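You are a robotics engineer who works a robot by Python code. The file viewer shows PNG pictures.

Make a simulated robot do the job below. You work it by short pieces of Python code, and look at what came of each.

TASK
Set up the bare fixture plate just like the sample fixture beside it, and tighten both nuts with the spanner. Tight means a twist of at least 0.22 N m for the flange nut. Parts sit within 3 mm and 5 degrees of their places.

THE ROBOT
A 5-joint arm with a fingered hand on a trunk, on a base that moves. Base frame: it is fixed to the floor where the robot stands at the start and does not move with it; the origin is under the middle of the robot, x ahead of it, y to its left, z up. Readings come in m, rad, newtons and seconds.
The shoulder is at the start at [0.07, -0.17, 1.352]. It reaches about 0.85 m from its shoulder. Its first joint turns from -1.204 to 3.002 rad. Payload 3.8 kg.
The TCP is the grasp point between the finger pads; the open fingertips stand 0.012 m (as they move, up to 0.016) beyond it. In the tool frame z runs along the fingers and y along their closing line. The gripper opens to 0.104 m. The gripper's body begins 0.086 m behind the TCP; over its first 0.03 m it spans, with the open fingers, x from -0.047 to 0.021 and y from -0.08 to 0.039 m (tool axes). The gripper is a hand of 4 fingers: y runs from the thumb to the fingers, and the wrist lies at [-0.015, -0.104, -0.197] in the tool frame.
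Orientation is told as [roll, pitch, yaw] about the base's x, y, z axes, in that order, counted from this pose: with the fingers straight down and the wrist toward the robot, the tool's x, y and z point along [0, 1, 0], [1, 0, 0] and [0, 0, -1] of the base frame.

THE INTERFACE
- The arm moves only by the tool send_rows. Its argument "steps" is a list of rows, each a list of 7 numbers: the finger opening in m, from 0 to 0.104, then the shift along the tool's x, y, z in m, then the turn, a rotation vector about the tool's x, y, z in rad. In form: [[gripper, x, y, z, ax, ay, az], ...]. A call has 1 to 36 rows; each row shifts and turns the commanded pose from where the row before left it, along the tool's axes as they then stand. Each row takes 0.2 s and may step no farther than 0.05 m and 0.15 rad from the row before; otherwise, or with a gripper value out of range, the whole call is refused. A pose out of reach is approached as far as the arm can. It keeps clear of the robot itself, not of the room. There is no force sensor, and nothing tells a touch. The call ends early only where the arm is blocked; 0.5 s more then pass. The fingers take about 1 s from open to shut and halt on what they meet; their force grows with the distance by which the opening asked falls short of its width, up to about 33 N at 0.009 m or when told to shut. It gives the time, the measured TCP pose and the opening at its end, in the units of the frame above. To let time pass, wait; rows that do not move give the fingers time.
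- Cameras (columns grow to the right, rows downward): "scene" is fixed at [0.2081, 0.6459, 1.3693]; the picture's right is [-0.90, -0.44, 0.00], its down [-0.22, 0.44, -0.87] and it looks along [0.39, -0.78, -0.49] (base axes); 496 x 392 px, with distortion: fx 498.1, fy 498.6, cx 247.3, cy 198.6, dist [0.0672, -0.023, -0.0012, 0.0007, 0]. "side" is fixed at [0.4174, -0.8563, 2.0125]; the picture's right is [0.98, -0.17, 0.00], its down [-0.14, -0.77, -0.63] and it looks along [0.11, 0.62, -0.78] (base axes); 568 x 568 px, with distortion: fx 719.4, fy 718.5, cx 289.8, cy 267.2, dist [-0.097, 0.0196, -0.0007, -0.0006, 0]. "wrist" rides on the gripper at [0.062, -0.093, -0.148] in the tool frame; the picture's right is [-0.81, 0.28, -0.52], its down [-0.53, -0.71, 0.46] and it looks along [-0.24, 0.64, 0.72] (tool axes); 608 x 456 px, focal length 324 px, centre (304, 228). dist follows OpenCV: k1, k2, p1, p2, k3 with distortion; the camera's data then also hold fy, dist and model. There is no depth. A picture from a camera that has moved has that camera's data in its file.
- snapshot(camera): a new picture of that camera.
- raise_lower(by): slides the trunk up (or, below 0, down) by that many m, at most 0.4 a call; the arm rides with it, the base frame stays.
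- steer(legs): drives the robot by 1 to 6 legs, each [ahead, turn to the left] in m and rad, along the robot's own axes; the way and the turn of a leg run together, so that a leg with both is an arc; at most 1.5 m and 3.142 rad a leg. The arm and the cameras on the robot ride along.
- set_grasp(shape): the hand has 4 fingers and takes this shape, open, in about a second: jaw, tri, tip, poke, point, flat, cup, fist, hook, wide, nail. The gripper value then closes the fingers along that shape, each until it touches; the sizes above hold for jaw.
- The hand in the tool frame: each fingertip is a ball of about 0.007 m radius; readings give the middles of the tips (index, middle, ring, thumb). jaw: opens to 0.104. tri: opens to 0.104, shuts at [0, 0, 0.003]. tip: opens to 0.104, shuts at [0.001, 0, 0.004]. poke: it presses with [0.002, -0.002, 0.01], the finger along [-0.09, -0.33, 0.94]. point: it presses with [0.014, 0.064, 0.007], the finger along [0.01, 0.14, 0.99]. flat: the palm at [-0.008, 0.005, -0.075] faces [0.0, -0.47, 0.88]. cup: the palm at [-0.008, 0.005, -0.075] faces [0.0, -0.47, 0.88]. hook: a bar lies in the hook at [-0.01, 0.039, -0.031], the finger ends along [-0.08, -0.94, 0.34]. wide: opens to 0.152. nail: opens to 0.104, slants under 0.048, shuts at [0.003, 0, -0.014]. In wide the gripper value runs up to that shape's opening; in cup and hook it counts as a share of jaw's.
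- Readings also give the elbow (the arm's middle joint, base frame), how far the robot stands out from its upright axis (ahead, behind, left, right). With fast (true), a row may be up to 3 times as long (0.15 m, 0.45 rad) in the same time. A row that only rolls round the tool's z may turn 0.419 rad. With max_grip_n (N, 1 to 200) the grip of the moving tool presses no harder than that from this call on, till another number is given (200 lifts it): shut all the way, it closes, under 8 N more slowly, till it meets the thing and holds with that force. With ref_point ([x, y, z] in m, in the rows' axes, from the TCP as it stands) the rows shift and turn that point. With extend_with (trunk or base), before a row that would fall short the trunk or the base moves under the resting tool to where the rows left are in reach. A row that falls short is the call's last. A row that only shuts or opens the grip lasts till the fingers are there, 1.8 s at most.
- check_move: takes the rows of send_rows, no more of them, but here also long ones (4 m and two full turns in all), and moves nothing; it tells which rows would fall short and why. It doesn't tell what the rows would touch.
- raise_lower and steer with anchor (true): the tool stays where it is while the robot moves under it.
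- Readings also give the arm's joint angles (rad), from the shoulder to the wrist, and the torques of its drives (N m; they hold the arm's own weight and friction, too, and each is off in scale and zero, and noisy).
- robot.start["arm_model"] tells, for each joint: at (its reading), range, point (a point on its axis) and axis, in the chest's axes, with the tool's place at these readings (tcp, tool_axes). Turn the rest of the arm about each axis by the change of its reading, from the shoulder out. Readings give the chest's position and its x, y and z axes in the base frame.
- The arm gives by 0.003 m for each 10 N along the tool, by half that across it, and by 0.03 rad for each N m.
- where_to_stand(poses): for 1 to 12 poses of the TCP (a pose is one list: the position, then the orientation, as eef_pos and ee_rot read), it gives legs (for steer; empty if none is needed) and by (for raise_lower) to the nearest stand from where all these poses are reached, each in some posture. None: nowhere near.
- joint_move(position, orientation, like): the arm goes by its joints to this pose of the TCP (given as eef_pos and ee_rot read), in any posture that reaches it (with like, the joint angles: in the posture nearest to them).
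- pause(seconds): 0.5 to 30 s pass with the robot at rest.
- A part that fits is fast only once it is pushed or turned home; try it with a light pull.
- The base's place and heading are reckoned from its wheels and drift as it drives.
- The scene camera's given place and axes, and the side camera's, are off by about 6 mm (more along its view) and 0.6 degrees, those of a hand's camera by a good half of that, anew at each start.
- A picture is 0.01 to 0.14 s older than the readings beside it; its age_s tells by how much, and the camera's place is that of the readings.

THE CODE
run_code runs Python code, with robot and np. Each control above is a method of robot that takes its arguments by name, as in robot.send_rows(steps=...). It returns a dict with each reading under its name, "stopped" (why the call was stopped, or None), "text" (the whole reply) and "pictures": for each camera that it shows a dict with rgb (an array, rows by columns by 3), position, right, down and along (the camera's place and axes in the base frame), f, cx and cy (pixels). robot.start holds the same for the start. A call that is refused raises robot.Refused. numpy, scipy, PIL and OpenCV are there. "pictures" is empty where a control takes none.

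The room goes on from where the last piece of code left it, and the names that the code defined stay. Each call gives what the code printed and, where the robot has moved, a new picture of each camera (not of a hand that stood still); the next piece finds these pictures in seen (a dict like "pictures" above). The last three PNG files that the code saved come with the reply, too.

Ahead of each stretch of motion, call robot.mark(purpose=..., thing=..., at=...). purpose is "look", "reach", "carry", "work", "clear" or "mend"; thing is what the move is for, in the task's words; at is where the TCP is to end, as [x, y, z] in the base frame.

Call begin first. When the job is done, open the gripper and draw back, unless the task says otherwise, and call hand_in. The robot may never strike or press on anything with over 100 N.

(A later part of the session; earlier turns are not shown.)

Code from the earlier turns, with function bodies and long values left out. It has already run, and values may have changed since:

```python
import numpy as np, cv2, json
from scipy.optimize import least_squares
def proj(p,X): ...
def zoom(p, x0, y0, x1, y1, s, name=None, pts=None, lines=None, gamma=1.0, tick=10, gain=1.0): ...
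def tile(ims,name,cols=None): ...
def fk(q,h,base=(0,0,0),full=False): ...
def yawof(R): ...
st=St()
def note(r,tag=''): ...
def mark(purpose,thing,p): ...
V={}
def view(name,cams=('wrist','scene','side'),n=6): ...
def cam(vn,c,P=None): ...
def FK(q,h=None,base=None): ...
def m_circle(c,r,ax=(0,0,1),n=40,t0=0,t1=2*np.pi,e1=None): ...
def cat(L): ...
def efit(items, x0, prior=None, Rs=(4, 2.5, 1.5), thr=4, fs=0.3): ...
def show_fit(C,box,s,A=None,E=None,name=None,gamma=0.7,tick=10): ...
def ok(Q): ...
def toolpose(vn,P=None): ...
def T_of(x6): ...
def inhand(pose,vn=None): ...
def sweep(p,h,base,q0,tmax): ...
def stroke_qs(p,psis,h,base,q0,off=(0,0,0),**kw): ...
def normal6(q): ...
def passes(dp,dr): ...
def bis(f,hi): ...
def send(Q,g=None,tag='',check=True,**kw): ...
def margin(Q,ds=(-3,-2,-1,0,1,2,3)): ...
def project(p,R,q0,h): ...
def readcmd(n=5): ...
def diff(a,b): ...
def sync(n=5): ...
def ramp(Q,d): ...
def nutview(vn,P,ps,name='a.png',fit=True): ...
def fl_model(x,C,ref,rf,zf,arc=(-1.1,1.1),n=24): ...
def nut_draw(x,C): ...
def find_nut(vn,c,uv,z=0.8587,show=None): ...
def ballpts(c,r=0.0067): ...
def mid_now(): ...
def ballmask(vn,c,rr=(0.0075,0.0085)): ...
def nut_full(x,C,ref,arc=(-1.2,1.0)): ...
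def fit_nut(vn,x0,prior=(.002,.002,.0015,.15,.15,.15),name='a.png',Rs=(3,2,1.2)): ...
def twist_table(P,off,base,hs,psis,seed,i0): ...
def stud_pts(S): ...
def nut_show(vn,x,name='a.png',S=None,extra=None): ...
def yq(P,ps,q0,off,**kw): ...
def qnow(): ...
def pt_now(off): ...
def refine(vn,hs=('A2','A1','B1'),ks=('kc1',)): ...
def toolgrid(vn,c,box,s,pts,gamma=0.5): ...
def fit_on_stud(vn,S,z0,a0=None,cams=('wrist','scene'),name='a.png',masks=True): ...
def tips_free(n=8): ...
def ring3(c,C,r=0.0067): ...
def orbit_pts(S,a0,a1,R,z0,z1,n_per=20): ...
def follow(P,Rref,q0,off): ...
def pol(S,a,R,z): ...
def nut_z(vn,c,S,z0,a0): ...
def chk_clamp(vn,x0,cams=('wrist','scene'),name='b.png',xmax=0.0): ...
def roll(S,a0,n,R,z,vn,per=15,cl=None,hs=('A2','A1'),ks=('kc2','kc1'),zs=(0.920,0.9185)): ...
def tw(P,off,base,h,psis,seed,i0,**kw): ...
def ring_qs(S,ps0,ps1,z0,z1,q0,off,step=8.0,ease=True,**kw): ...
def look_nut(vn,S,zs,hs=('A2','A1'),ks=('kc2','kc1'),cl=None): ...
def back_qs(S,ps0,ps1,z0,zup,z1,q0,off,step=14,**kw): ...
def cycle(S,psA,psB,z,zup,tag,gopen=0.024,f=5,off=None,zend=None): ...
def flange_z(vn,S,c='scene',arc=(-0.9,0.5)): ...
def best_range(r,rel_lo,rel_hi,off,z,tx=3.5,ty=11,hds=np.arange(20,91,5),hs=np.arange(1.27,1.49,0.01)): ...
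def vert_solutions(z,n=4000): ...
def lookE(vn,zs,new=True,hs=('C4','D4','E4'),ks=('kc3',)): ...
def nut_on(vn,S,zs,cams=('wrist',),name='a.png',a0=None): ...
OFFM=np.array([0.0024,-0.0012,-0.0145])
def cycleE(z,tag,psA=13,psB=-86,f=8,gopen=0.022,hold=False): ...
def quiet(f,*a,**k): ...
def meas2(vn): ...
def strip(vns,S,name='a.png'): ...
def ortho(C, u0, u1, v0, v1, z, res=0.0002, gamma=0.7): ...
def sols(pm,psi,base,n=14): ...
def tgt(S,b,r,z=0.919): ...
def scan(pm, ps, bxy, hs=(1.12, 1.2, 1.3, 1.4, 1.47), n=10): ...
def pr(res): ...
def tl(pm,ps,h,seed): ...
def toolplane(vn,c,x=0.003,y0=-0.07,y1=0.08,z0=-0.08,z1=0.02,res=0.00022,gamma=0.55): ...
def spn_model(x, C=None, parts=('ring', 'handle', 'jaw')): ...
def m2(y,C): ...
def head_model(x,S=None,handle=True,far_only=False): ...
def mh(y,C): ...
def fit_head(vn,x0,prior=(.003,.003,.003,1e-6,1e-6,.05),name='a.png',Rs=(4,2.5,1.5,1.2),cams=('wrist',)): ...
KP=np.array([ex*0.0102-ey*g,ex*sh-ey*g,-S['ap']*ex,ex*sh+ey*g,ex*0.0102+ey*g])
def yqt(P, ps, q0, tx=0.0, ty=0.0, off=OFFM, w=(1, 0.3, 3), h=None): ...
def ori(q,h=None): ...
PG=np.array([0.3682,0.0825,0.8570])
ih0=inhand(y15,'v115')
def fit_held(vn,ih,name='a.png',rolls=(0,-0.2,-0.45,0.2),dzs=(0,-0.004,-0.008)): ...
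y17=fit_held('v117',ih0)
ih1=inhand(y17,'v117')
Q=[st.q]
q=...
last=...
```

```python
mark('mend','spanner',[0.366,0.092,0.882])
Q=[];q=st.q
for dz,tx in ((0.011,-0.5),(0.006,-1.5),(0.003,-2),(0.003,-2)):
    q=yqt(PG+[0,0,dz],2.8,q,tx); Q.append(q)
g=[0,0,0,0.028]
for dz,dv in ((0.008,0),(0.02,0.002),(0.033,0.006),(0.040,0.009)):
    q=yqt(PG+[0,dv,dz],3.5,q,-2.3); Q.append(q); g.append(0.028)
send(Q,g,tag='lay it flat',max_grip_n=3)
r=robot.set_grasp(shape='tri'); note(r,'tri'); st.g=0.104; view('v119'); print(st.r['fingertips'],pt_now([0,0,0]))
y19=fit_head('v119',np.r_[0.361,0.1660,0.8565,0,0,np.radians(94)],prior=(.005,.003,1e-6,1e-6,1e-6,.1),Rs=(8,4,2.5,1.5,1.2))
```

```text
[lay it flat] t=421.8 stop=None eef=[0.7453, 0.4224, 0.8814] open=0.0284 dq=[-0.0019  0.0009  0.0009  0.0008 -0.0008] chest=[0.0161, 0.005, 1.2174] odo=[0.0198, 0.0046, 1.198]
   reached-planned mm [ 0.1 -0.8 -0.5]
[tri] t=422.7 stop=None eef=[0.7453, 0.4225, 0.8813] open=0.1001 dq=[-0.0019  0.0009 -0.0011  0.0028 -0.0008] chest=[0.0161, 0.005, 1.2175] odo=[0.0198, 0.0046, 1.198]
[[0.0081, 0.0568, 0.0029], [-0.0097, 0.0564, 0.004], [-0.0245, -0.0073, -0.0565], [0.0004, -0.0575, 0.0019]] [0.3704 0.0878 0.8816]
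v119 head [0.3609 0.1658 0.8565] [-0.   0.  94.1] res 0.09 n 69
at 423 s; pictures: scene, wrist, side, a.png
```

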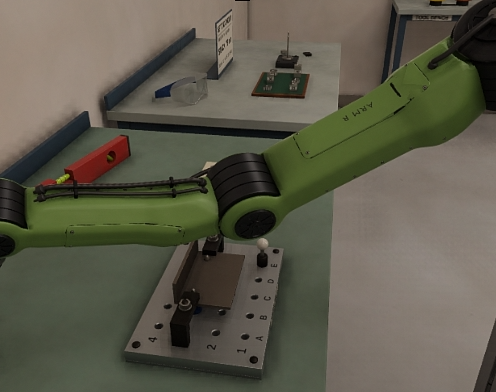

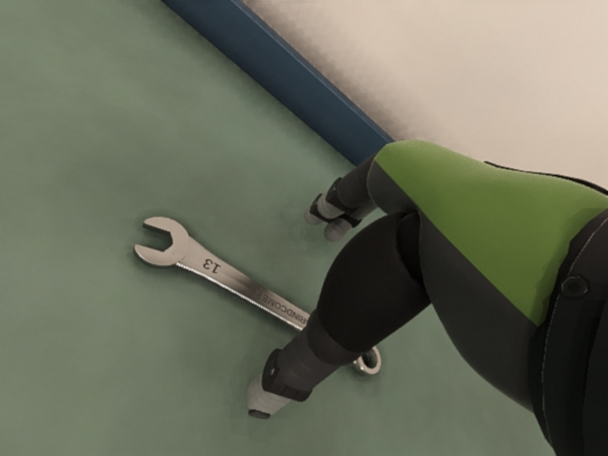

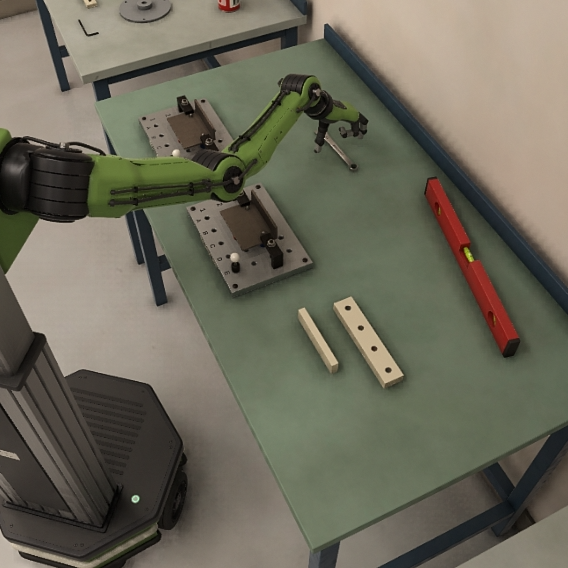

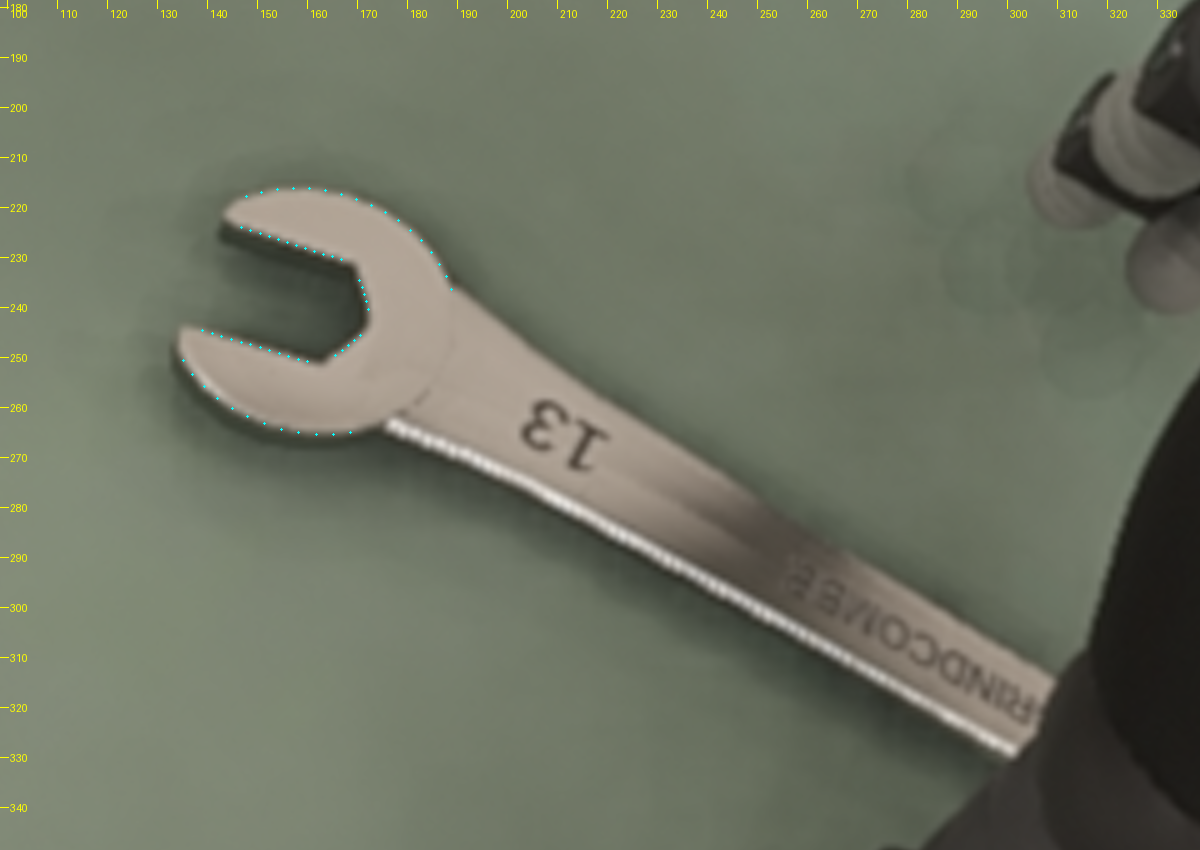

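```python
OFF3=np.array([0,-0.001,0.0035]); PG=np.array([0.3662,0.0918,0.8582])
mark('reach','spanner',PG+[0,0,0.0035])
Q=[];q=st.q; g=[]
for dz,gg in ((0.019,0.07),(0.017,0.045),(0.014,0.028),(0.010,0.024),(0.005,0.024),(0.0015,0.024),(-0.001,0.024),(-0.002,0.024)):
    q=yqt(PG+[0,0,dz],4.0,q,-2.3,off=OFF3); Q.append(q); g.append(gg)
send(Q,g,tag='tips on the bench',max_grip_n=8); view('v120'); print(st.r['joint torques'],st.r['fingertips'],ori(qnow()))
def tips_now():
    p,R=FK(qnow()); return (p+np.array(st.r['fingertips'])[[0,1,3]]@R.T).round(4)
print(tips_now())
y20=fit_head('v120',y19,prior=(.005,.003,1e-6,1e-6,1e-6,.1))
```

```text
[tips on the bench] t=425.0 stop=None eef=[0.7409, 0.4253, 0.8637] open=0.0227 dq=[ 0.0068  0.0022 -0.0014 -0.0042 -0.0031] chest=[0.0155, 0.0046, 1.2175] odo=[0.0198, 0.0046, 1.198]
   reached-planned mm [ 1.5 -0.4  3.6]
[13.77, 4.69, 0.04, 3.82, 0.08, 0.31, 0.04] [[0.0091, 0.0189, 0.0041], [-0.0095, 0.0196, 0.0047], [-0.0241, -0.0064, -0.0548], [-0.0008, -0.0181, 0.0031]] ('yaw 3.9 tilt', array([-2.4, -1.4]), 'thumb-index dz -0.8')
[[0.3869 0.1018 0.8598]
 [0.3889 0.0833 0.8597]
 [0.3507 0.0894 0.8595]]
v120 head [0.362  0.1657 0.8565] [-0.    0.   94.15] res 0.09 n 69
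at 425 s; pictures: scene, wrist, side, a.png
```

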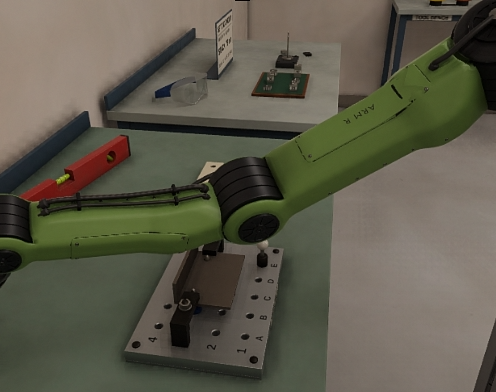

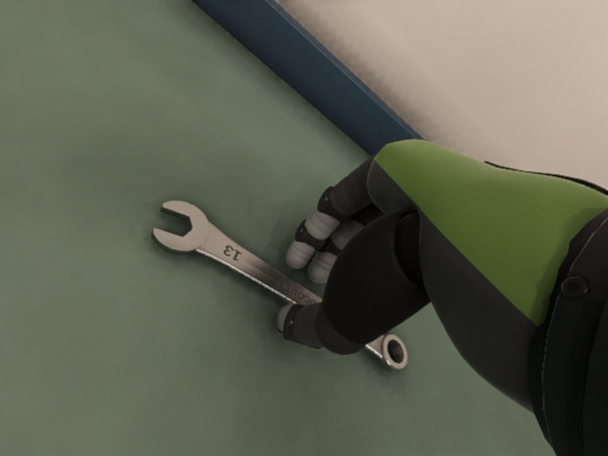

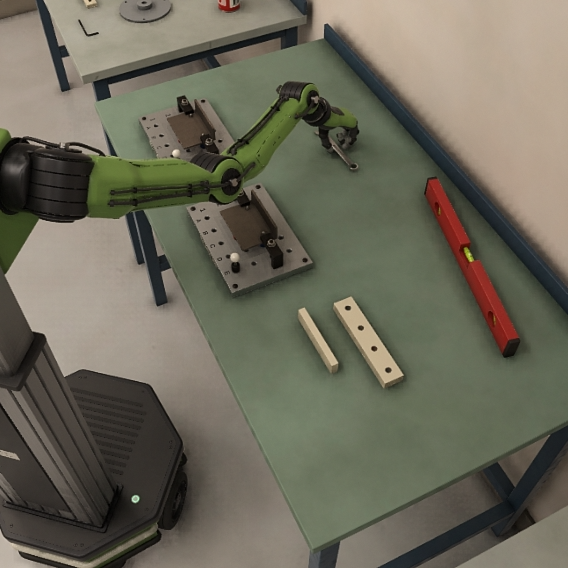

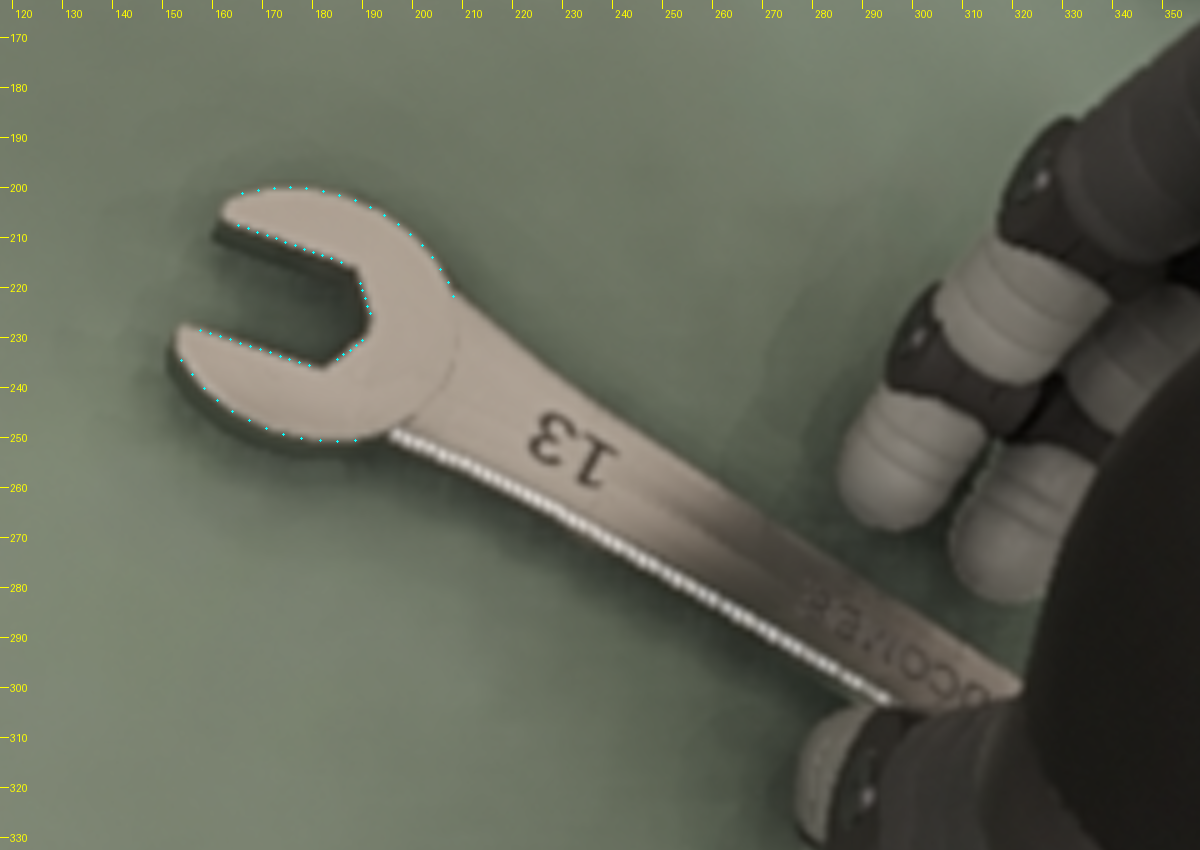

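```python
q=yqt(PG+[0,0,-0.0012],4.0,st.q,-2.3,off=OFF3)
send([q]*4,0,tag='grip the spanner',max_grip_n=8); view('v121'); print(st.r['joint torques'],st.r['fingertips'],ori(qnow())); print(tips_now())
y21=fit_held('v121',inhand(y20,'v120'),rolls=(0,-0.2,0.2),dzs=(0,))
```

```text
[grip the spanner] t=427.0 stop=None eef=[0.7401, 0.4246, 0.8639] open=0.0039 dq=[ 0.0015  0.0019  0.0088 -0.005  -0.0017] chest=[0.0146, 0.0035, 1.2161] odo=[0.0198, 0.0046, 1.198]
   reached-planned mm [1.1 0.3 2.6]
[12.73, 5.39, -0.05, 2.68, 0.06, 0.07, 0.01] [[0.0086, 0.0052, 0.003], [-0.0078, 0.0079, 0.0042], [-0.0248, -0.0049, -0.0626], [0.0, -0.0063, 0.0027]] ('yaw 4.1 tilt', array([-2.6, -1.3]), 'thumb-index dz -0.9')
[[0.3729 0.1011 0.8602]
 [0.3768 0.0849 0.8595]
 [0.362  0.0917 0.8602]]
v121 head [0.3619 0.1663 0.8539] yaw 93.6 pitch(head up) -0.9 roll -0.3 res 0.07 n 69 | in hand [74.5 -1.4  7.5] [0.4 0.4 2.3]
at 427 s; pictures: scene, wrist, side, a.png
```

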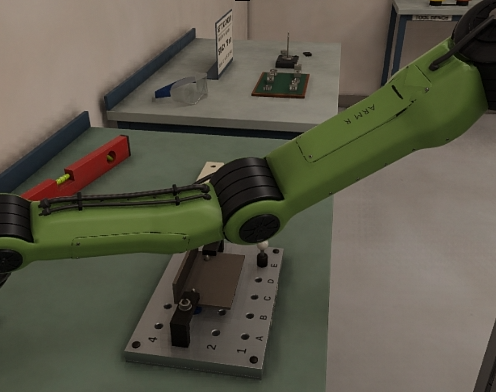

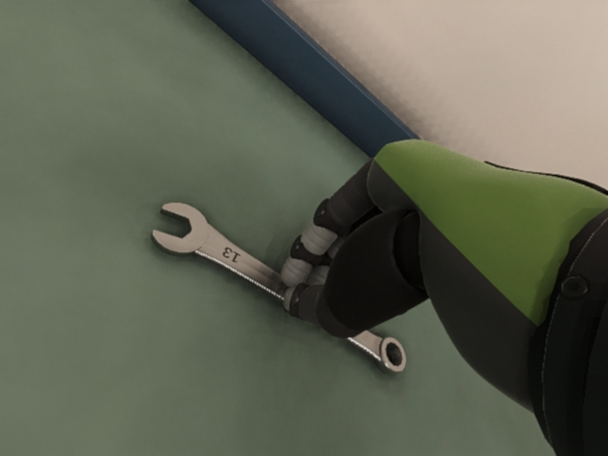

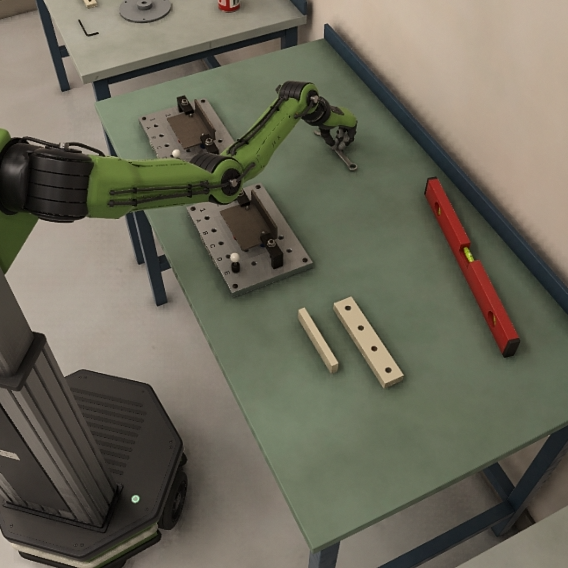

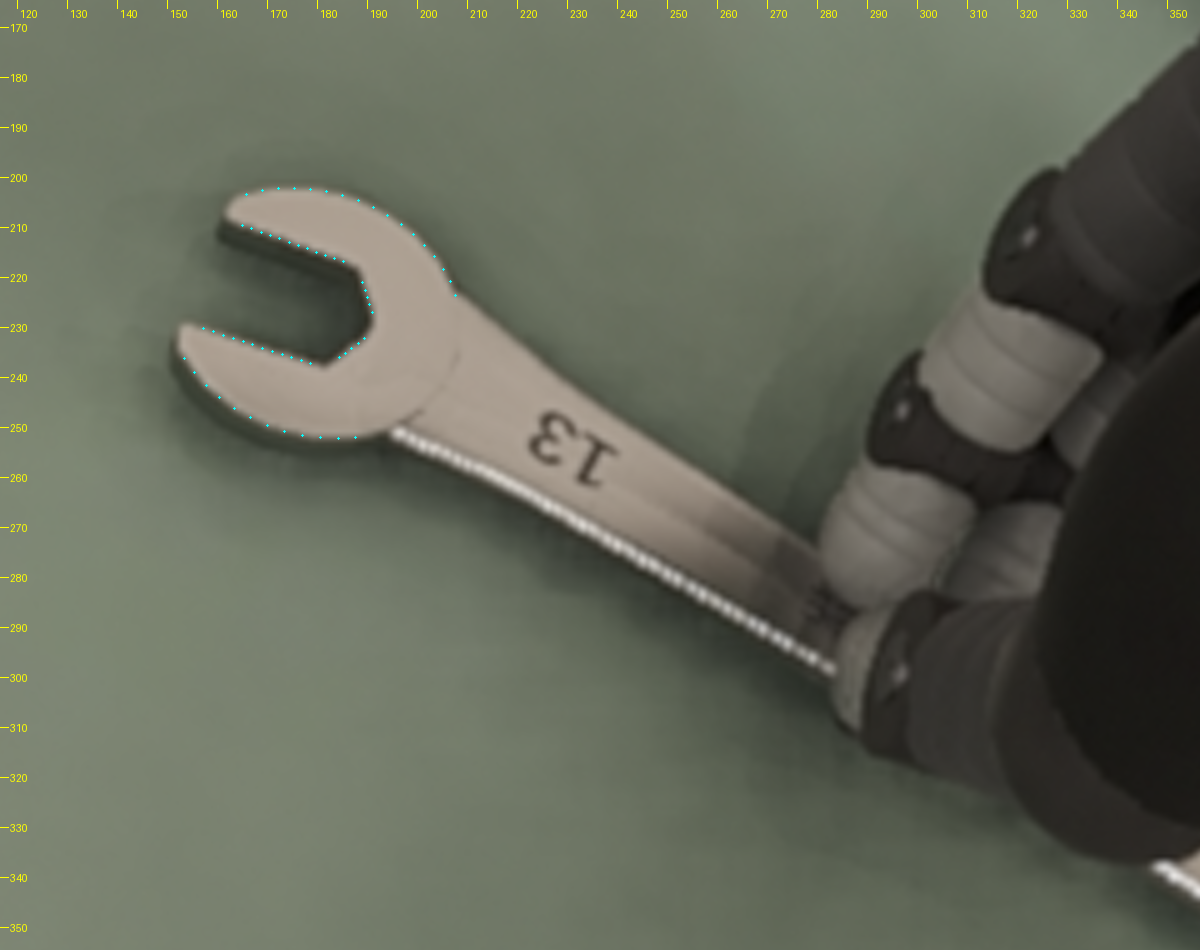

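```python
tile([ortho(cam('v87','side'),-0.06,0.2,-0.06,0.24,0.8712,0.0004)]+[ortho(cam(vn,'wrist'),-0.06,0.2,-0.06,0.24,0.8712,0.0004) for vn in ('v13','v32','v75')],'a.png',cols=2)
for u in (0.125,0.04):
  for nm,off,z in (('nail',OFFM,0.8775),('tri',OFF3,0.8745)):
    for h in (1.2,1.25,1.3,1.35,1.4,1.45):
        q=yqt([u,0.092,z],0,[0.3,0.5,1.7,-1.7,0.7],0,off=off,w=(1,1,10),h=h); print(u,nm,h,q.round(2),ori(q,h)[:2],fk(q,h,st.base,True)[2][2].round(2))
```

```text
0.125 nail 1.2 [ 0.28  0.43  1.98 -1.84  0.87] ('yaw 0.1 tilt', array([2.6, 2.6])) [-0.09 -0.14  0.91]
0.125 nail 1.25 [ 0.21  0.41  1.89 -1.69  0.91] ('yaw 0.1 tilt', array([3.9, 3.4])) [-0.11 -0.15  0.95]
0.125 nail 1.3 [ 0.16  0.39  1.78 -1.54  0.93] ('yaw 0.2 tilt', array([5.4, 4.4])) [-0.12 -0.16  0.99]
0.125 nail 1.35 [ 0.14  0.36  1.64 -1.38  0.94] ('yaw 0.4 tilt', array([6.9, 5.3])) [-0.14 -0.16  1.04]
0.125 nail 1.4 [ 0.14  0.33  1.47 -1.22  0.95] ('yaw 0.5 tilt', array([8.4, 6.2])) [-0.14 -0.15  1.09]
0.125 nail 1.45 [ 0.16  0.3   1.27 -1.05  0.94] ('yaw 0.7 tilt', array([9.8, 7.1])) [-0.15 -0.14  1.14]
0.125 tri 1.2 [ 0.32  0.44  2.   -1.89  0.86] ('yaw 0.1 tilt', array([2.4, 2.5])) [-0.09 -0.14  0.92]
0.125 tri 1.25 [ 0.23  0.42  1.92 -1.74  0.9 ] ('yaw 0.1 tilt', array([3.5, 3.3])) [-0.1  -0.15  0.96]
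0.125 tri 1.3 [ 0.18  0.4   1.81 -1.58  0.93] ('yaw 0.2 tilt', array([4.9, 4.2])) [-0.12 -0.16  1.  ]
0.125 tri 1.35 [ 0.15  0.37  1.68 -1.43  0.94] ('yaw 0.3 tilt', array([6.4, 5.1])) [-0.13 -0.16  1.04]
0.125 tri 1.4 [ 0.14  0.34  1.52 -1.27  0.94] ('yaw 0.4 tilt', array([7.8, 5.9])) [-0.14 -0.16  1.09]
0.125 tri 1.45 [ 0.16  0.31  1.33 -1.09  0.94] ('yaw 0.6 tilt', array([9.2, 6.8])) [-0.14 -0.15  1.14]
0.04 nail 1.2 [ 0.18  0.33  2.22 -1.99  0.94] ('yaw 0.5 tilt', array([7.9, 6.7])) [-0.14 -0.15  0.89]
0.04 nail 1.25 [ 0.09  0.32  2.13 -1.82  0.97] ('yaw 0.6 tilt', array([9.2, 7.1])) [-0.16 -0.16  0.93]
0.04 nail 1.3 [ 0.02  0.3   2.01 -1.66  0.98] ('yaw 0.8 tilt', array([10.6,  7.7])) [-0.17 -0.18  0.98]
0.04 nail 1.35 [-0.01  0.27  1.87 -1.49  0.99] ('yaw 0.9 tilt', array([12. ,  8.2])) [-0.19 -0.18  1.02]
0.04 nail 1.4 [-0.02  0.25  1.71 -1.33  0.99] ('yaw 1.1 tilt', array([13.3,  8.9])) [-0.2  -0.18  1.07]
0.04 nail 1.45 [-0.01  0.23  1.52 -1.16  0.99] ('yaw 1.3 tilt', array([14.4,  9.5])) [-0.2  -0.17  1.12]
0.04 tri 1.2 [ 0.18  0.35  2.26 -2.    0.95] ('yaw 0.5 tilt', array([5.7, 8.4])) [-0.13 -0.15  0.89]
0.04 tri 1.25 [ 0.11  0.32  2.15 -1.87  0.96] ('yaw 0.6 tilt', array([8.5, 6.9])) [-0.15 -0.16  0.93]
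0.04 tri 1.3 [ 0.04  0.31  2.04 -1.7   0.98] ('yaw 0.7 tilt', array([9.9, 7.5])) [-0.17 -0.17  0.98]
0.04 tri 1.35 [ 0.    0.29  1.91 -1.53  0.99] ('yaw 0.8 tilt', array([11.3,  8. ])) [-0.18 -0.18  1.02]
0.04 tri 1.4 [-0.02  0.26  1.75 -1.37  0.99] ('yaw 1.0 tilt', array([12.6,  8.6])) [-0.19 -0.18  1.07]
0.04 tri 1.45 [-0.01  0.24  1.57 -1.2   0.99] ('yaw 1.2 tilt', array([13.7,  9.3])) [-0.2  -0.17  1.12]
at 427 s; pictures: a.png
```

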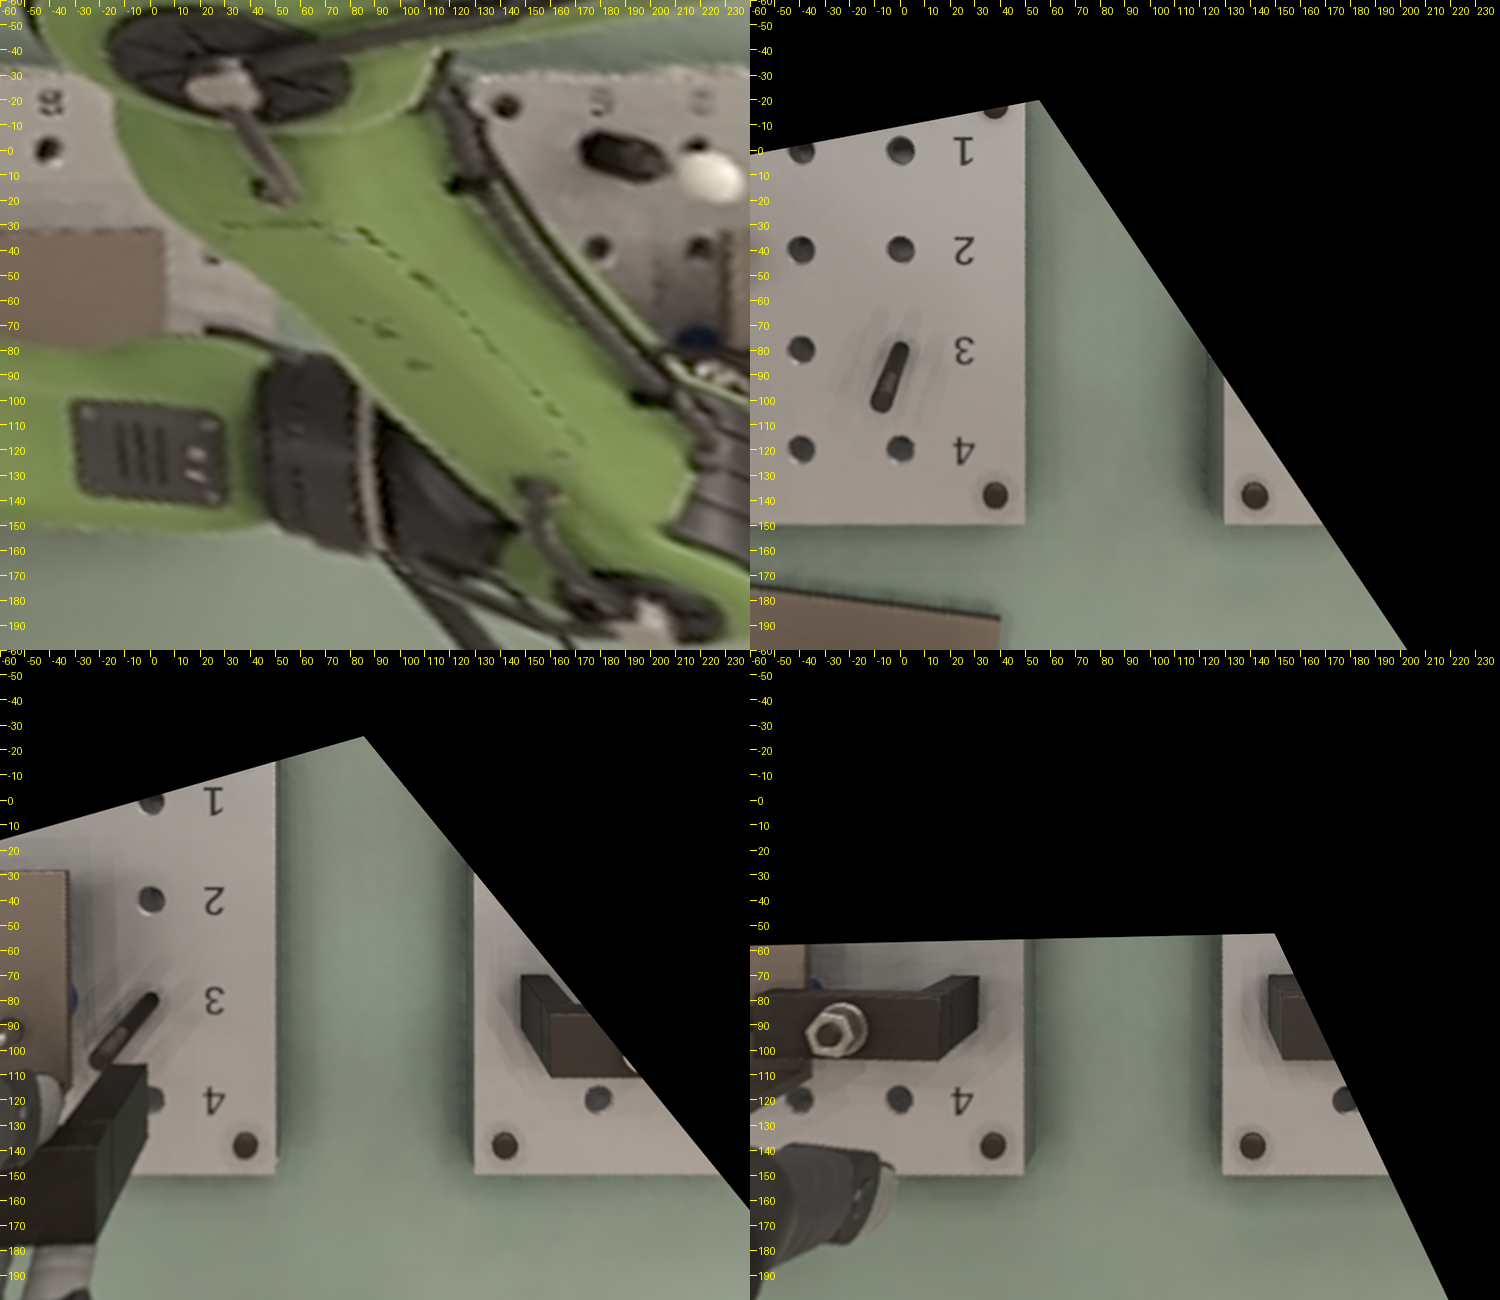

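```python
for seed in ([0.3,0.5,1.7,-1.7,0.7],[-0.5,0.8,1.9,-1.2,1.6]):
  for ps in (-15,-8,0,8,15,22):
    s=''
    for h in (1.25,1.3,1.35,1.4,1.45):
        q=yqt([0.13,0.092,0.8755],ps,seed,0,off=OFF3,w=(1,1,30),h=h); s+=' | %.2f %s ez %.2f q1 %.2f'%(h,ori(q,h)[1],fk(q,h,st.base,True)[2][2][2],q[0])
    print(ps,s)
```

```text
-15  | 1.25 [8.7 5.6] ez 0.96 q1 0.30 | 1.30 [10.   5.9] ez 1.00 q1 0.25 | 1.35 [11.5  6.3] ez 1.05 q1 0.21 | 1.40 [13.   6.7] ez 1.09 q1 0.20 | 1.45 [14.5  7.2] ez 1.14 q1 0.22
-8  | 1.25 [6.2 4.8] ez 0.96 q1 0.27 | 1.30 [7.6 5.3] ez 1.00 q1 0.22 | 1.35 [9.1 5.9] ez 1.04 q1 0.19 | 1.40 [10.6  6.6] ez 1.09 q1 0.18 | 1.45 [12.   7.3] ez 1.14 q1 0.20
0  | 1.25 [3.3 3.1] ez 0.96 q1 0.24 | 1.30 [4.6 4. ] ez 1.00 q1 0.19 | 1.35 [6.1 4.9] ez 1.04 q1 0.16 | 1.40 [7.6 5.8] ez 1.09 q1 0.15 | 1.45 [9.  6.7] ez 1.14 q1 0.17
8  | 1.25 [0.5 0.6] ez 0.95 q1 0.22 | 1.30 [1.8 1.8] ez 1.00 q1 0.16 | 1.35 [3.1 3.1] ez 1.04 q1 0.13 | 1.40 [4.5 4.2] ez 1.09 q1 0.12 | 1.45 [5.8 5.3] ez 1.14 q1 0.14
15  | 1.25 [-1.6 -2.3] ez 0.95 q1 0.19 | 1.30 [-0.6 -0.7] ez 1.00 q1 0.13 | 1.35 [0.6 0.8] ez 1.04 q1 0.10 | 1.40 [1.9 2.1] ez 1.09 q1 0.10 | 1.45 [3.  3.3] ez 1.13 q1 0.12
22  | 1.25 [-3.2 -5.9] ez 0.95 q1 0.17 | 1.30 [-2.5 -4. ] ez 0.99 q1 0.11 | 1.35 [-1.6 -2.2] ez 1.04 q1 0.08 | 1.40 [-0.5 -0.7] ez 1.08 q1 0.08 | 1.45 [0.5 0.6] ez 1.13 q1 0.10
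-15  | 1.25 [8.7 5.6] ez 0.96 q1 0.30 | 1.30 [10.   5.9] ez 1.00 q1 0.25 | 1.35 [11.5  6.3] ez 1.05 q1 0.21 | 1.40 [13.   6.7] ez 1.09 q1 0.20 | 1.45 [14.5  7.2] ez 1.14 q1 0.22
-8  | 1.25 [6.2 4.8] ez 0.96 q1 0.27 | 1.30 [7.6 5.3] ez 1.00 q1 0.22 | 1.35 [9.1 5.9] ez 1.04 q1 0.19 | 1.40 [10.6  6.6] ez 1.09 q1 0.18 | 1.45 [12.   7.3] ez 1.14 q1 0.20
0  | 1.25 [3.3 3.1] ez 0.96 q1 0.24 | 1.30 [4.6 4. ] ez 1.00 q1 0.19 | 1.35 [6.1 4.9] ez 1.04 q1 0.16 | 1.40 [7.6 5.8] ez 1.09 q1 0.15 | 1.45 [9.  6.7] ez 1.14 q1 0.17
8  | 1.25 [0.5 0.6] ez 0.95 q1 0.22 | 1.30 [1.8 1.8] ez 1.00 q1 0.16 | 1.35 [3.1 3.1] ez 1.04 q1 0.13 | 1.40 [4.5 4.2] ez 1.09 q1 0.12 | 1.45 [5.8 5.3] ez 1.14 q1 0.14
15  | 1.25 [-1.6 -2.3] ez 0.95 q1 0.19 | 1.30 [-0.6 -0.7] ez 1.00 q1 0.13 | 1.35 [0.6 0.8] ez 1.04 q1 0.10 | 1.40 [1.9 2.1] ez 1.09 q1 0.10 | 1.45 [3.  3.3] ez 1.13 q1 0.12
22  | 1.25 [-3.2 -5.9] ez 0.95 q1 0.17 | 1.30 [-2.5 -4. ] ez 0.99 q1 0.11 | 1.35 [-1.6 -2.2] ez 1.04 q1 0.08 | 1.40 [-0.5 -0.7] ez 1.08 q1 0.08 | 1.45 [0.5 0.6] ez 1.13 q1 0.10
at 427 s; pictures: none, as the robot has not moved
```

```python
mark('mend','spanner',[0.3665,0.0945,0.843])
Q=[];q=st.q
for dz in (0.002,0.009,0.017,0.021):
    q=yqt(PG+[0,0.001,dz],3.5,q,-2.3,off=OFF3); Q.append(q)
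send(Q,[0.016,0.024,0.03,0.04],tag='let go',max_grip_n=8)
r=robot.set_grasp(shape='nail'); note(r,'nail'); st.g=0.104; view('v122')
y22=fit_head('v122',y21*[1,1,0,0,0,1]+[0,0,0.8565,0,0,0],prior=(.005,.003,1e-6,1e-6,1e-6,.1),Rs=(8,4,2.5,1.5,1.2))
yw=y22[5]; PG=np.r_[y22[:2]-0.072*np.array([np.cos(yw),np.sin(yw)])+[0.0003,0],0.8570]; PSG=np.degrees(yw)-90-2; print(PG,PSG)
Q=[];q=st.q; g=[]
for dz,gg in ((0.036,0.07),(0.031,0.045),(0.024,0.03),(0.016,0.025),(0.008,0.025),(0.003,0.025),(0.0,0.025),(-0.001,0.025)):
    q=yqt(PG+[0,0,dz],PSG,q,-2.5); Q.append(q); g.append(gg)
send(Q,g,tag='nails on the bench'); view('v123'); print(st.r['joint torques'],st.r['fingertips'],mid_now(),ori(qnow()))
y23=fit_head('v123',y22,prior=(.005,.003,1e-6,1e-6,1e-6,.1))
```

```text
[let go] t=428.4 stop=None eef=[0.7414, 0.4267, 0.8824] open=0.0393 dq=[ 0.0055 -0.001  -0.0089  0.0029 -0.0013] chest=[0.0155, 0.0043, 1.2173] odo=[0.0198, 0.0046, 1.198]
   reached-planned mm [0.5 0.7 1.2]
[nail] t=429.3 stop=None eef=[0.7416, 0.4268, 0.8823] open=0.0905 dq=[ 0.0055 -0.001  -0.0109  0.0049 -0.0033] chest=[0.0156, 0.0043, 1.2174] odo=[0.0198, 0.0046, 1.198]
v122 head [0.3603 0.1665 0.8565] [-0.    0.   93.83] res 0.07 n 69
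[0.3654 0.0946 0.857 ] 1.8272717194162453
[nails on the bench] t=433.1 stop=None eef=[0.7415, 0.4257, 0.8416] open=0.0239 dq=[ 0.0083  0.001  -0.0096 -0.003  -0.0048] chest=[0.0153, 0.0041, 1.2174] odo=[0.0198, 0.0046, 1.198]
   reached-planned mm [ 0.8 -0.7  1.3]
[14.85, 6.06, -0.01, 4.04, 0.09, 0.44, -0.03] [[0.0029, 0.0167, -0.0139], [-0.0093, -0.0048, -0.0485], [-0.0242, -0.0065, -0.0557], [0.0027, -0.0173, -0.0162]] (array([0.3671, 0.0944, 0.8579]), array([[0.3841, 0.095 , 0.8574],
       [0.3501, 0.0937, 0.8584]])) ('yaw 1.8 tilt', array([-2.2,  0.6]), 'thumb-index dz -0.8')
v123 head [0.3613 0.1655 0.8565] [-0.    0.   94.11] res 0.08 n 69
at 433 s; pictures: scene, wrist, side, a.png
```

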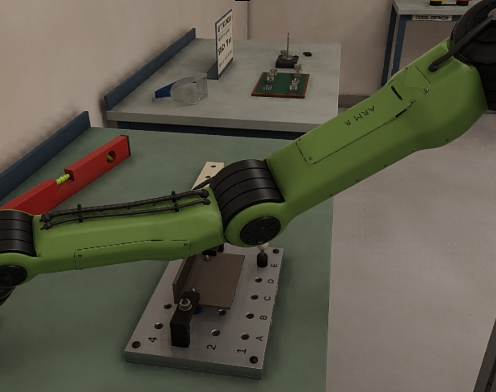

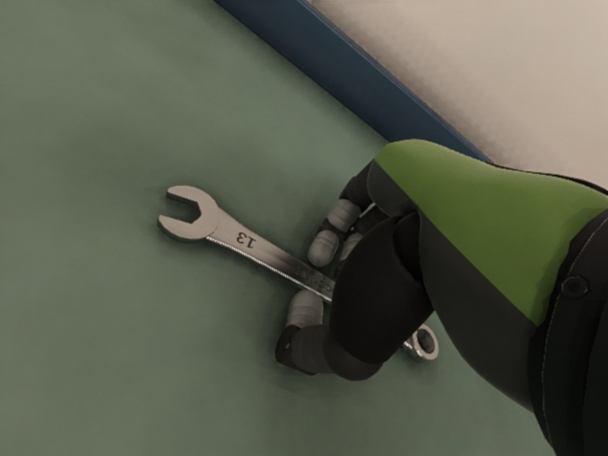

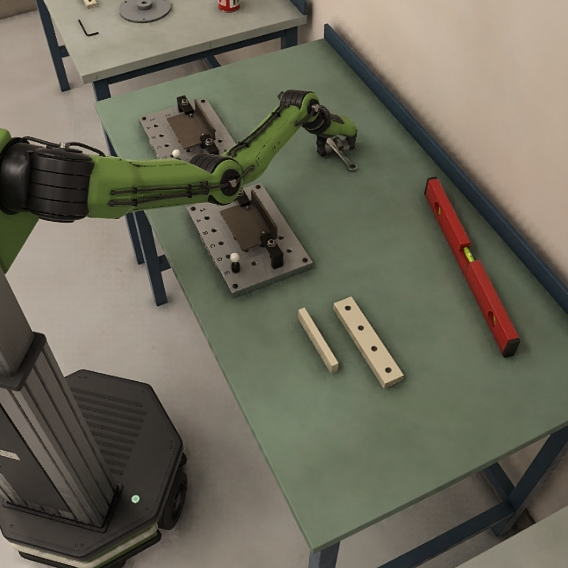

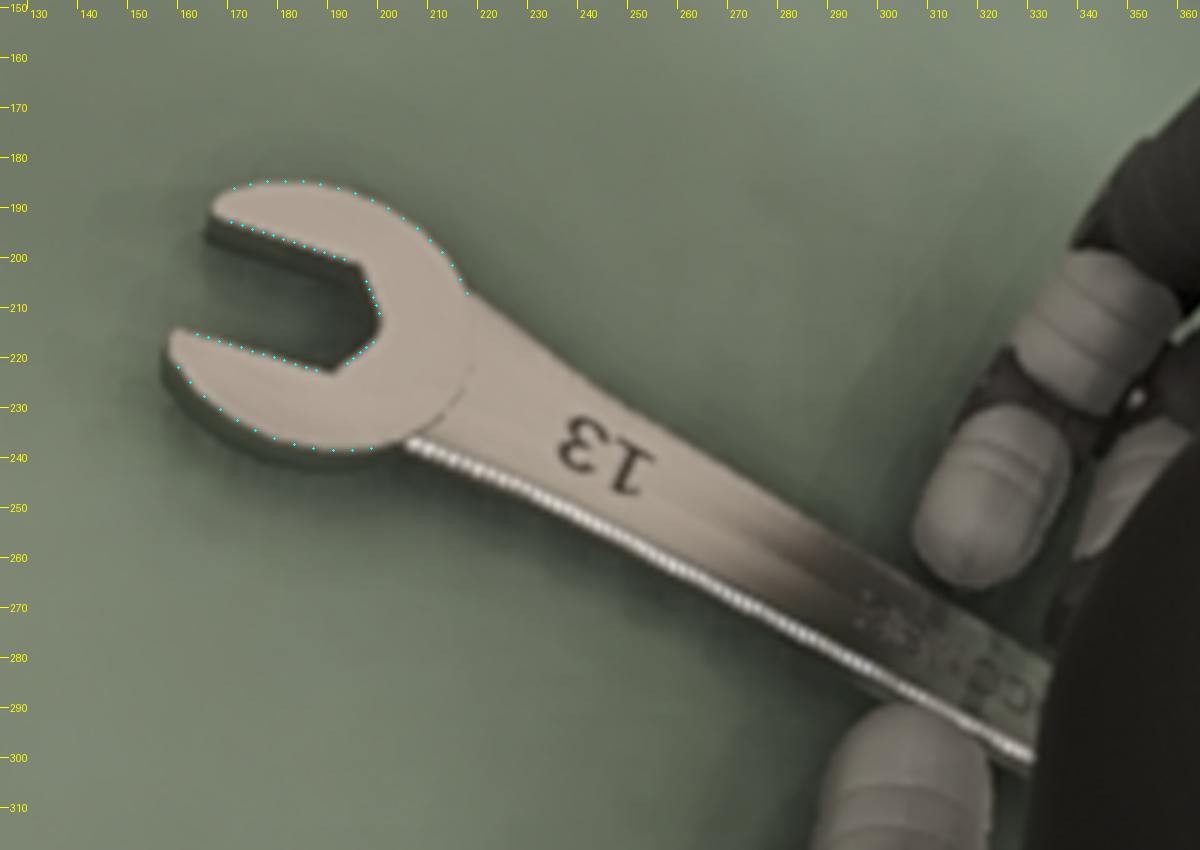

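```python
send([st.q]*4,0,tag='pinch the spanner',max_grip_n=7); print(st.r['fingertips']); 
if st.r['opening']>0.0105: send([st.q]*3,0,tag='pinch the spanner',max_grip_n=10); print(st.r['fingertips'])
assert st.r['opening']<0.0105
view('v124',cams=('wrist',)); ih2=inhand(fit_head('v124',y23,prior=(.005,.003,.002,1e-6,1e-6,.1)),'v124')
mark('carry','spanner',[0.127,0.09,0.863])
Q=[st.q];q=st.q
for dz,tx in ((0.002,-2.5),(0.005,-2.5),(0.009,-2),(0.013,-1),(0.017,0)):
    q=yqt(PG+[0,0,dz],PSG,q,tx,w=(1,1,3)); Q.append(q)
send(Q,0,tag='lift the spanner',max_grip_n=3.5); view('v125'); print(st.r['joint torques'],st.r['fingertips'],mid_now(),ori(qnow()))
y25=fit_held('v125',ih2,dzs=(0.004,0,-0.004,-0.008))
```

```text
[pinch the spanner] t=434.4 stop=None eef=[0.741, 0.4265, 0.8422] open=0.0089 dq=[ 0.0083  0.001  -0.0076 -0.003  -0.0028] chest=[0.0151, 0.0039, 1.2174] odo=[0.0198, 0.0046, 1.198]
   reached-planned mm [ 1.  -0.2  2. ]
[[0.0036, 0.01, -0.014], [-0.008, -0.004, -0.051], [-0.0247, -0.0073, -0.0586], [0.0027, -0.0128, -0.0156]]
v124 head [0.361  0.166  0.8559] [-0.    0.   93.81] res 0.06 n 69
[lift the spanner] t=436.0 stop=None eef=[0.7408, 0.4254, 0.8605] open=0.0049 dq=[ 0.0025  0.0012 -0.0001  0.0006 -0.0042] chest=[0.0157, 0.0044, 1.2173] odo=[0.0198, 0.0046, 1.198]
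   reached-planned mm [ 1.  -0.2  1.6]
[16.47, 6.97, -0.01, 5.66, 0.08, 0.57, 0.04] [[0.0037, 0.008, -0.0127], [-0.0092, -0.0035, -0.0553], [-0.0253, -0.0047, -0.0623], [0.0016, -0.0138, -0.0144]] (array([0.3647, 0.0947, 0.8747]), array([[0.3756, 0.0961, 0.8739],
       [0.3539, 0.0933, 0.8755]])) ('yaw 1.9 tilt', array([-0.3, -0.6]), 'thumb-index dz -0.1')
v125 head [0.3632 0.1665 0.8692] yaw 93.8 pitch(head up) -14.2 roll 21.4 res 0.20 n 56 | in hand [74.5 -2.  -8.8] [ -4.6 -13.5  21.2]
at 436 s; pictures: scene, wrist, side, a.png
```

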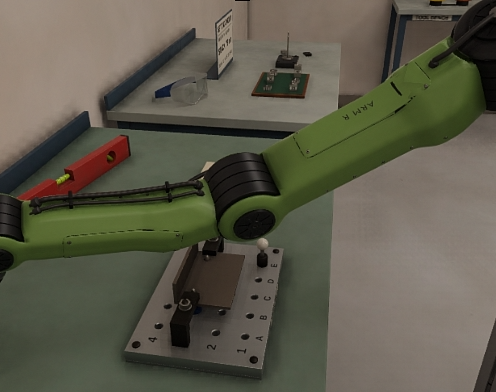

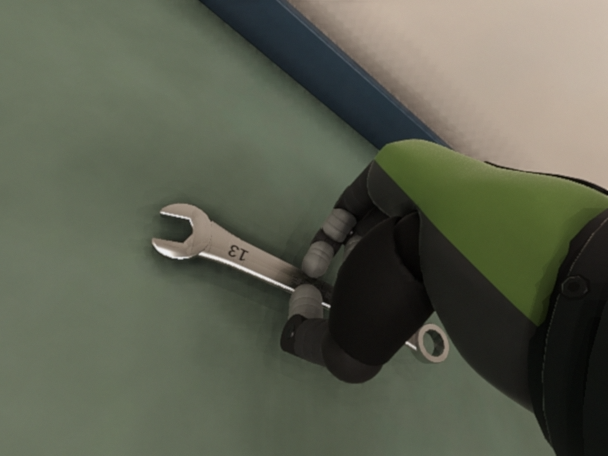

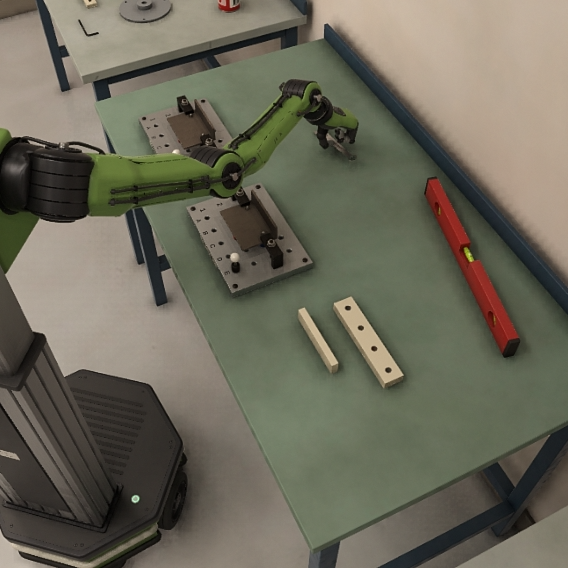

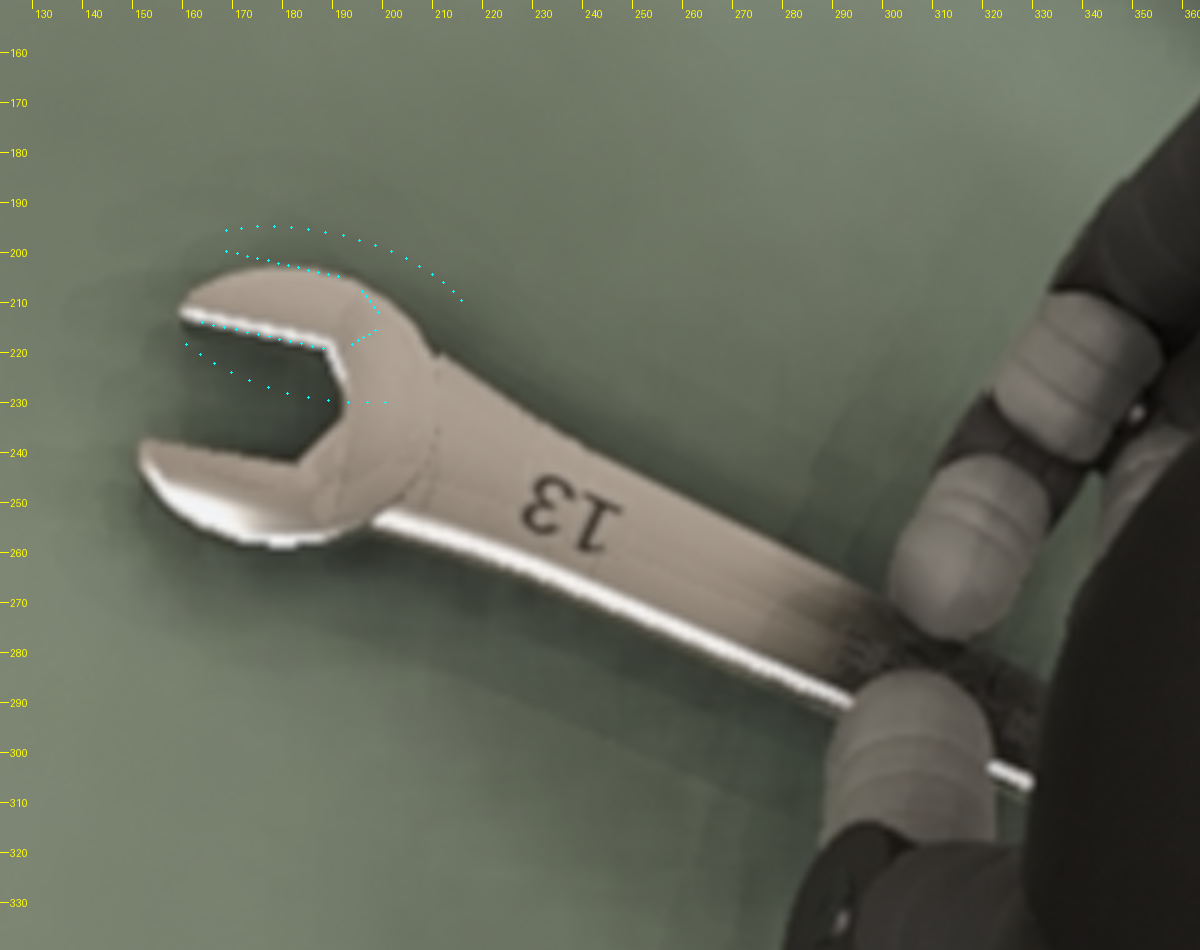

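```python
RG=dict(x=-0.1525,y=0.0,z=0.0025,ro=0.0107,ri=0.0071)
def ring_model(x,G=None,arc=(0.9,2*np.pi-0.9)):
    G=G or RG; t,R=T_of(x); c=[G['x'],G['y'],G['z']]; A,T=cat([m_circle(c,G['ri'],n=20),m_circle(c,G['ro'],n=20,t0=arc[0],t1=arc[1],e1=np.array([1.,0,0]))]); return t+A@R.T,T@R.T
def mr(pose):
    return lambda y,C: ring_model(pose,dict(zip(('x','y','z','ro','ri'),y)))
its=[]
for vn,yy in (('v119',y19),('v120',y20),('v123',y23),('v122',y22)):
    its.append((cam(vn,'wrist'),mr(yy),None))
C=cam('v120','wrist'); y=efit(its[1:3],[-0.1525,0,0.0025,0.0107,0.0071],[.003,.003,.001,.001,.001],Rs=(3,2,1.2),thr=6); print(y,efit.res)
ims=[]
for C,m,_ in its:
    A=m(y,C)[0]; u,w=proj(C,A).mean(0).astype(int); ims.append(show_fit(C,(u-30,w-30,u+30,w+30),8,A,gamma=.8))
tile(ims,'b.png',cols=2)
C=cam('v125','wrist'); uv=np.array([[159.5,212.7],[188,219.5],[192.8,232],[182.5,242.5],[152,237.5]])
so=least_squares(lambda x:np.r_[(proj(C,T_of(x)[0]+KP@T_of(x)[1].T)-uv).ravel(),(x[:3]-y23[:3])*50],y23+[0,0,0,-0.1,-0.3,0])
y25=efit([(C,lambda x,C:head_model(x,handle=False),None)],so.x,[.003,.003,.003,.2,.2,.1],Rs=(2,1.5,1.2),thr=3); print(y25[:3],np.degrees(y25[3:]),efit.res,inhand(y25,'v125'))
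show_fit(C,(140,180,470,380),4,cat([head_model(y25,handle=False),ring_model(y25,dict(zip(('x','y','z','ro','ri'),y)))])[0],name='a.png',gamma=.8)
```

```text
[-0.1516  0.0001  0.0028  0.0103  0.0071] 0.26250348635414555
[0.3588 0.1647 0.8585] [ -9.4676 -12.0749  94.8891] 0.12106482067552002 (array([ 0.073 , -0.0065,  0.0019]), array([[ 0.9848, -0.0664,  0.1606],
       [-0.0338, -0.9797, -0.1975],
       [ 0.1705,  0.189 , -0.9671]]))
at 436 s; pictures: b.png, a.png
```

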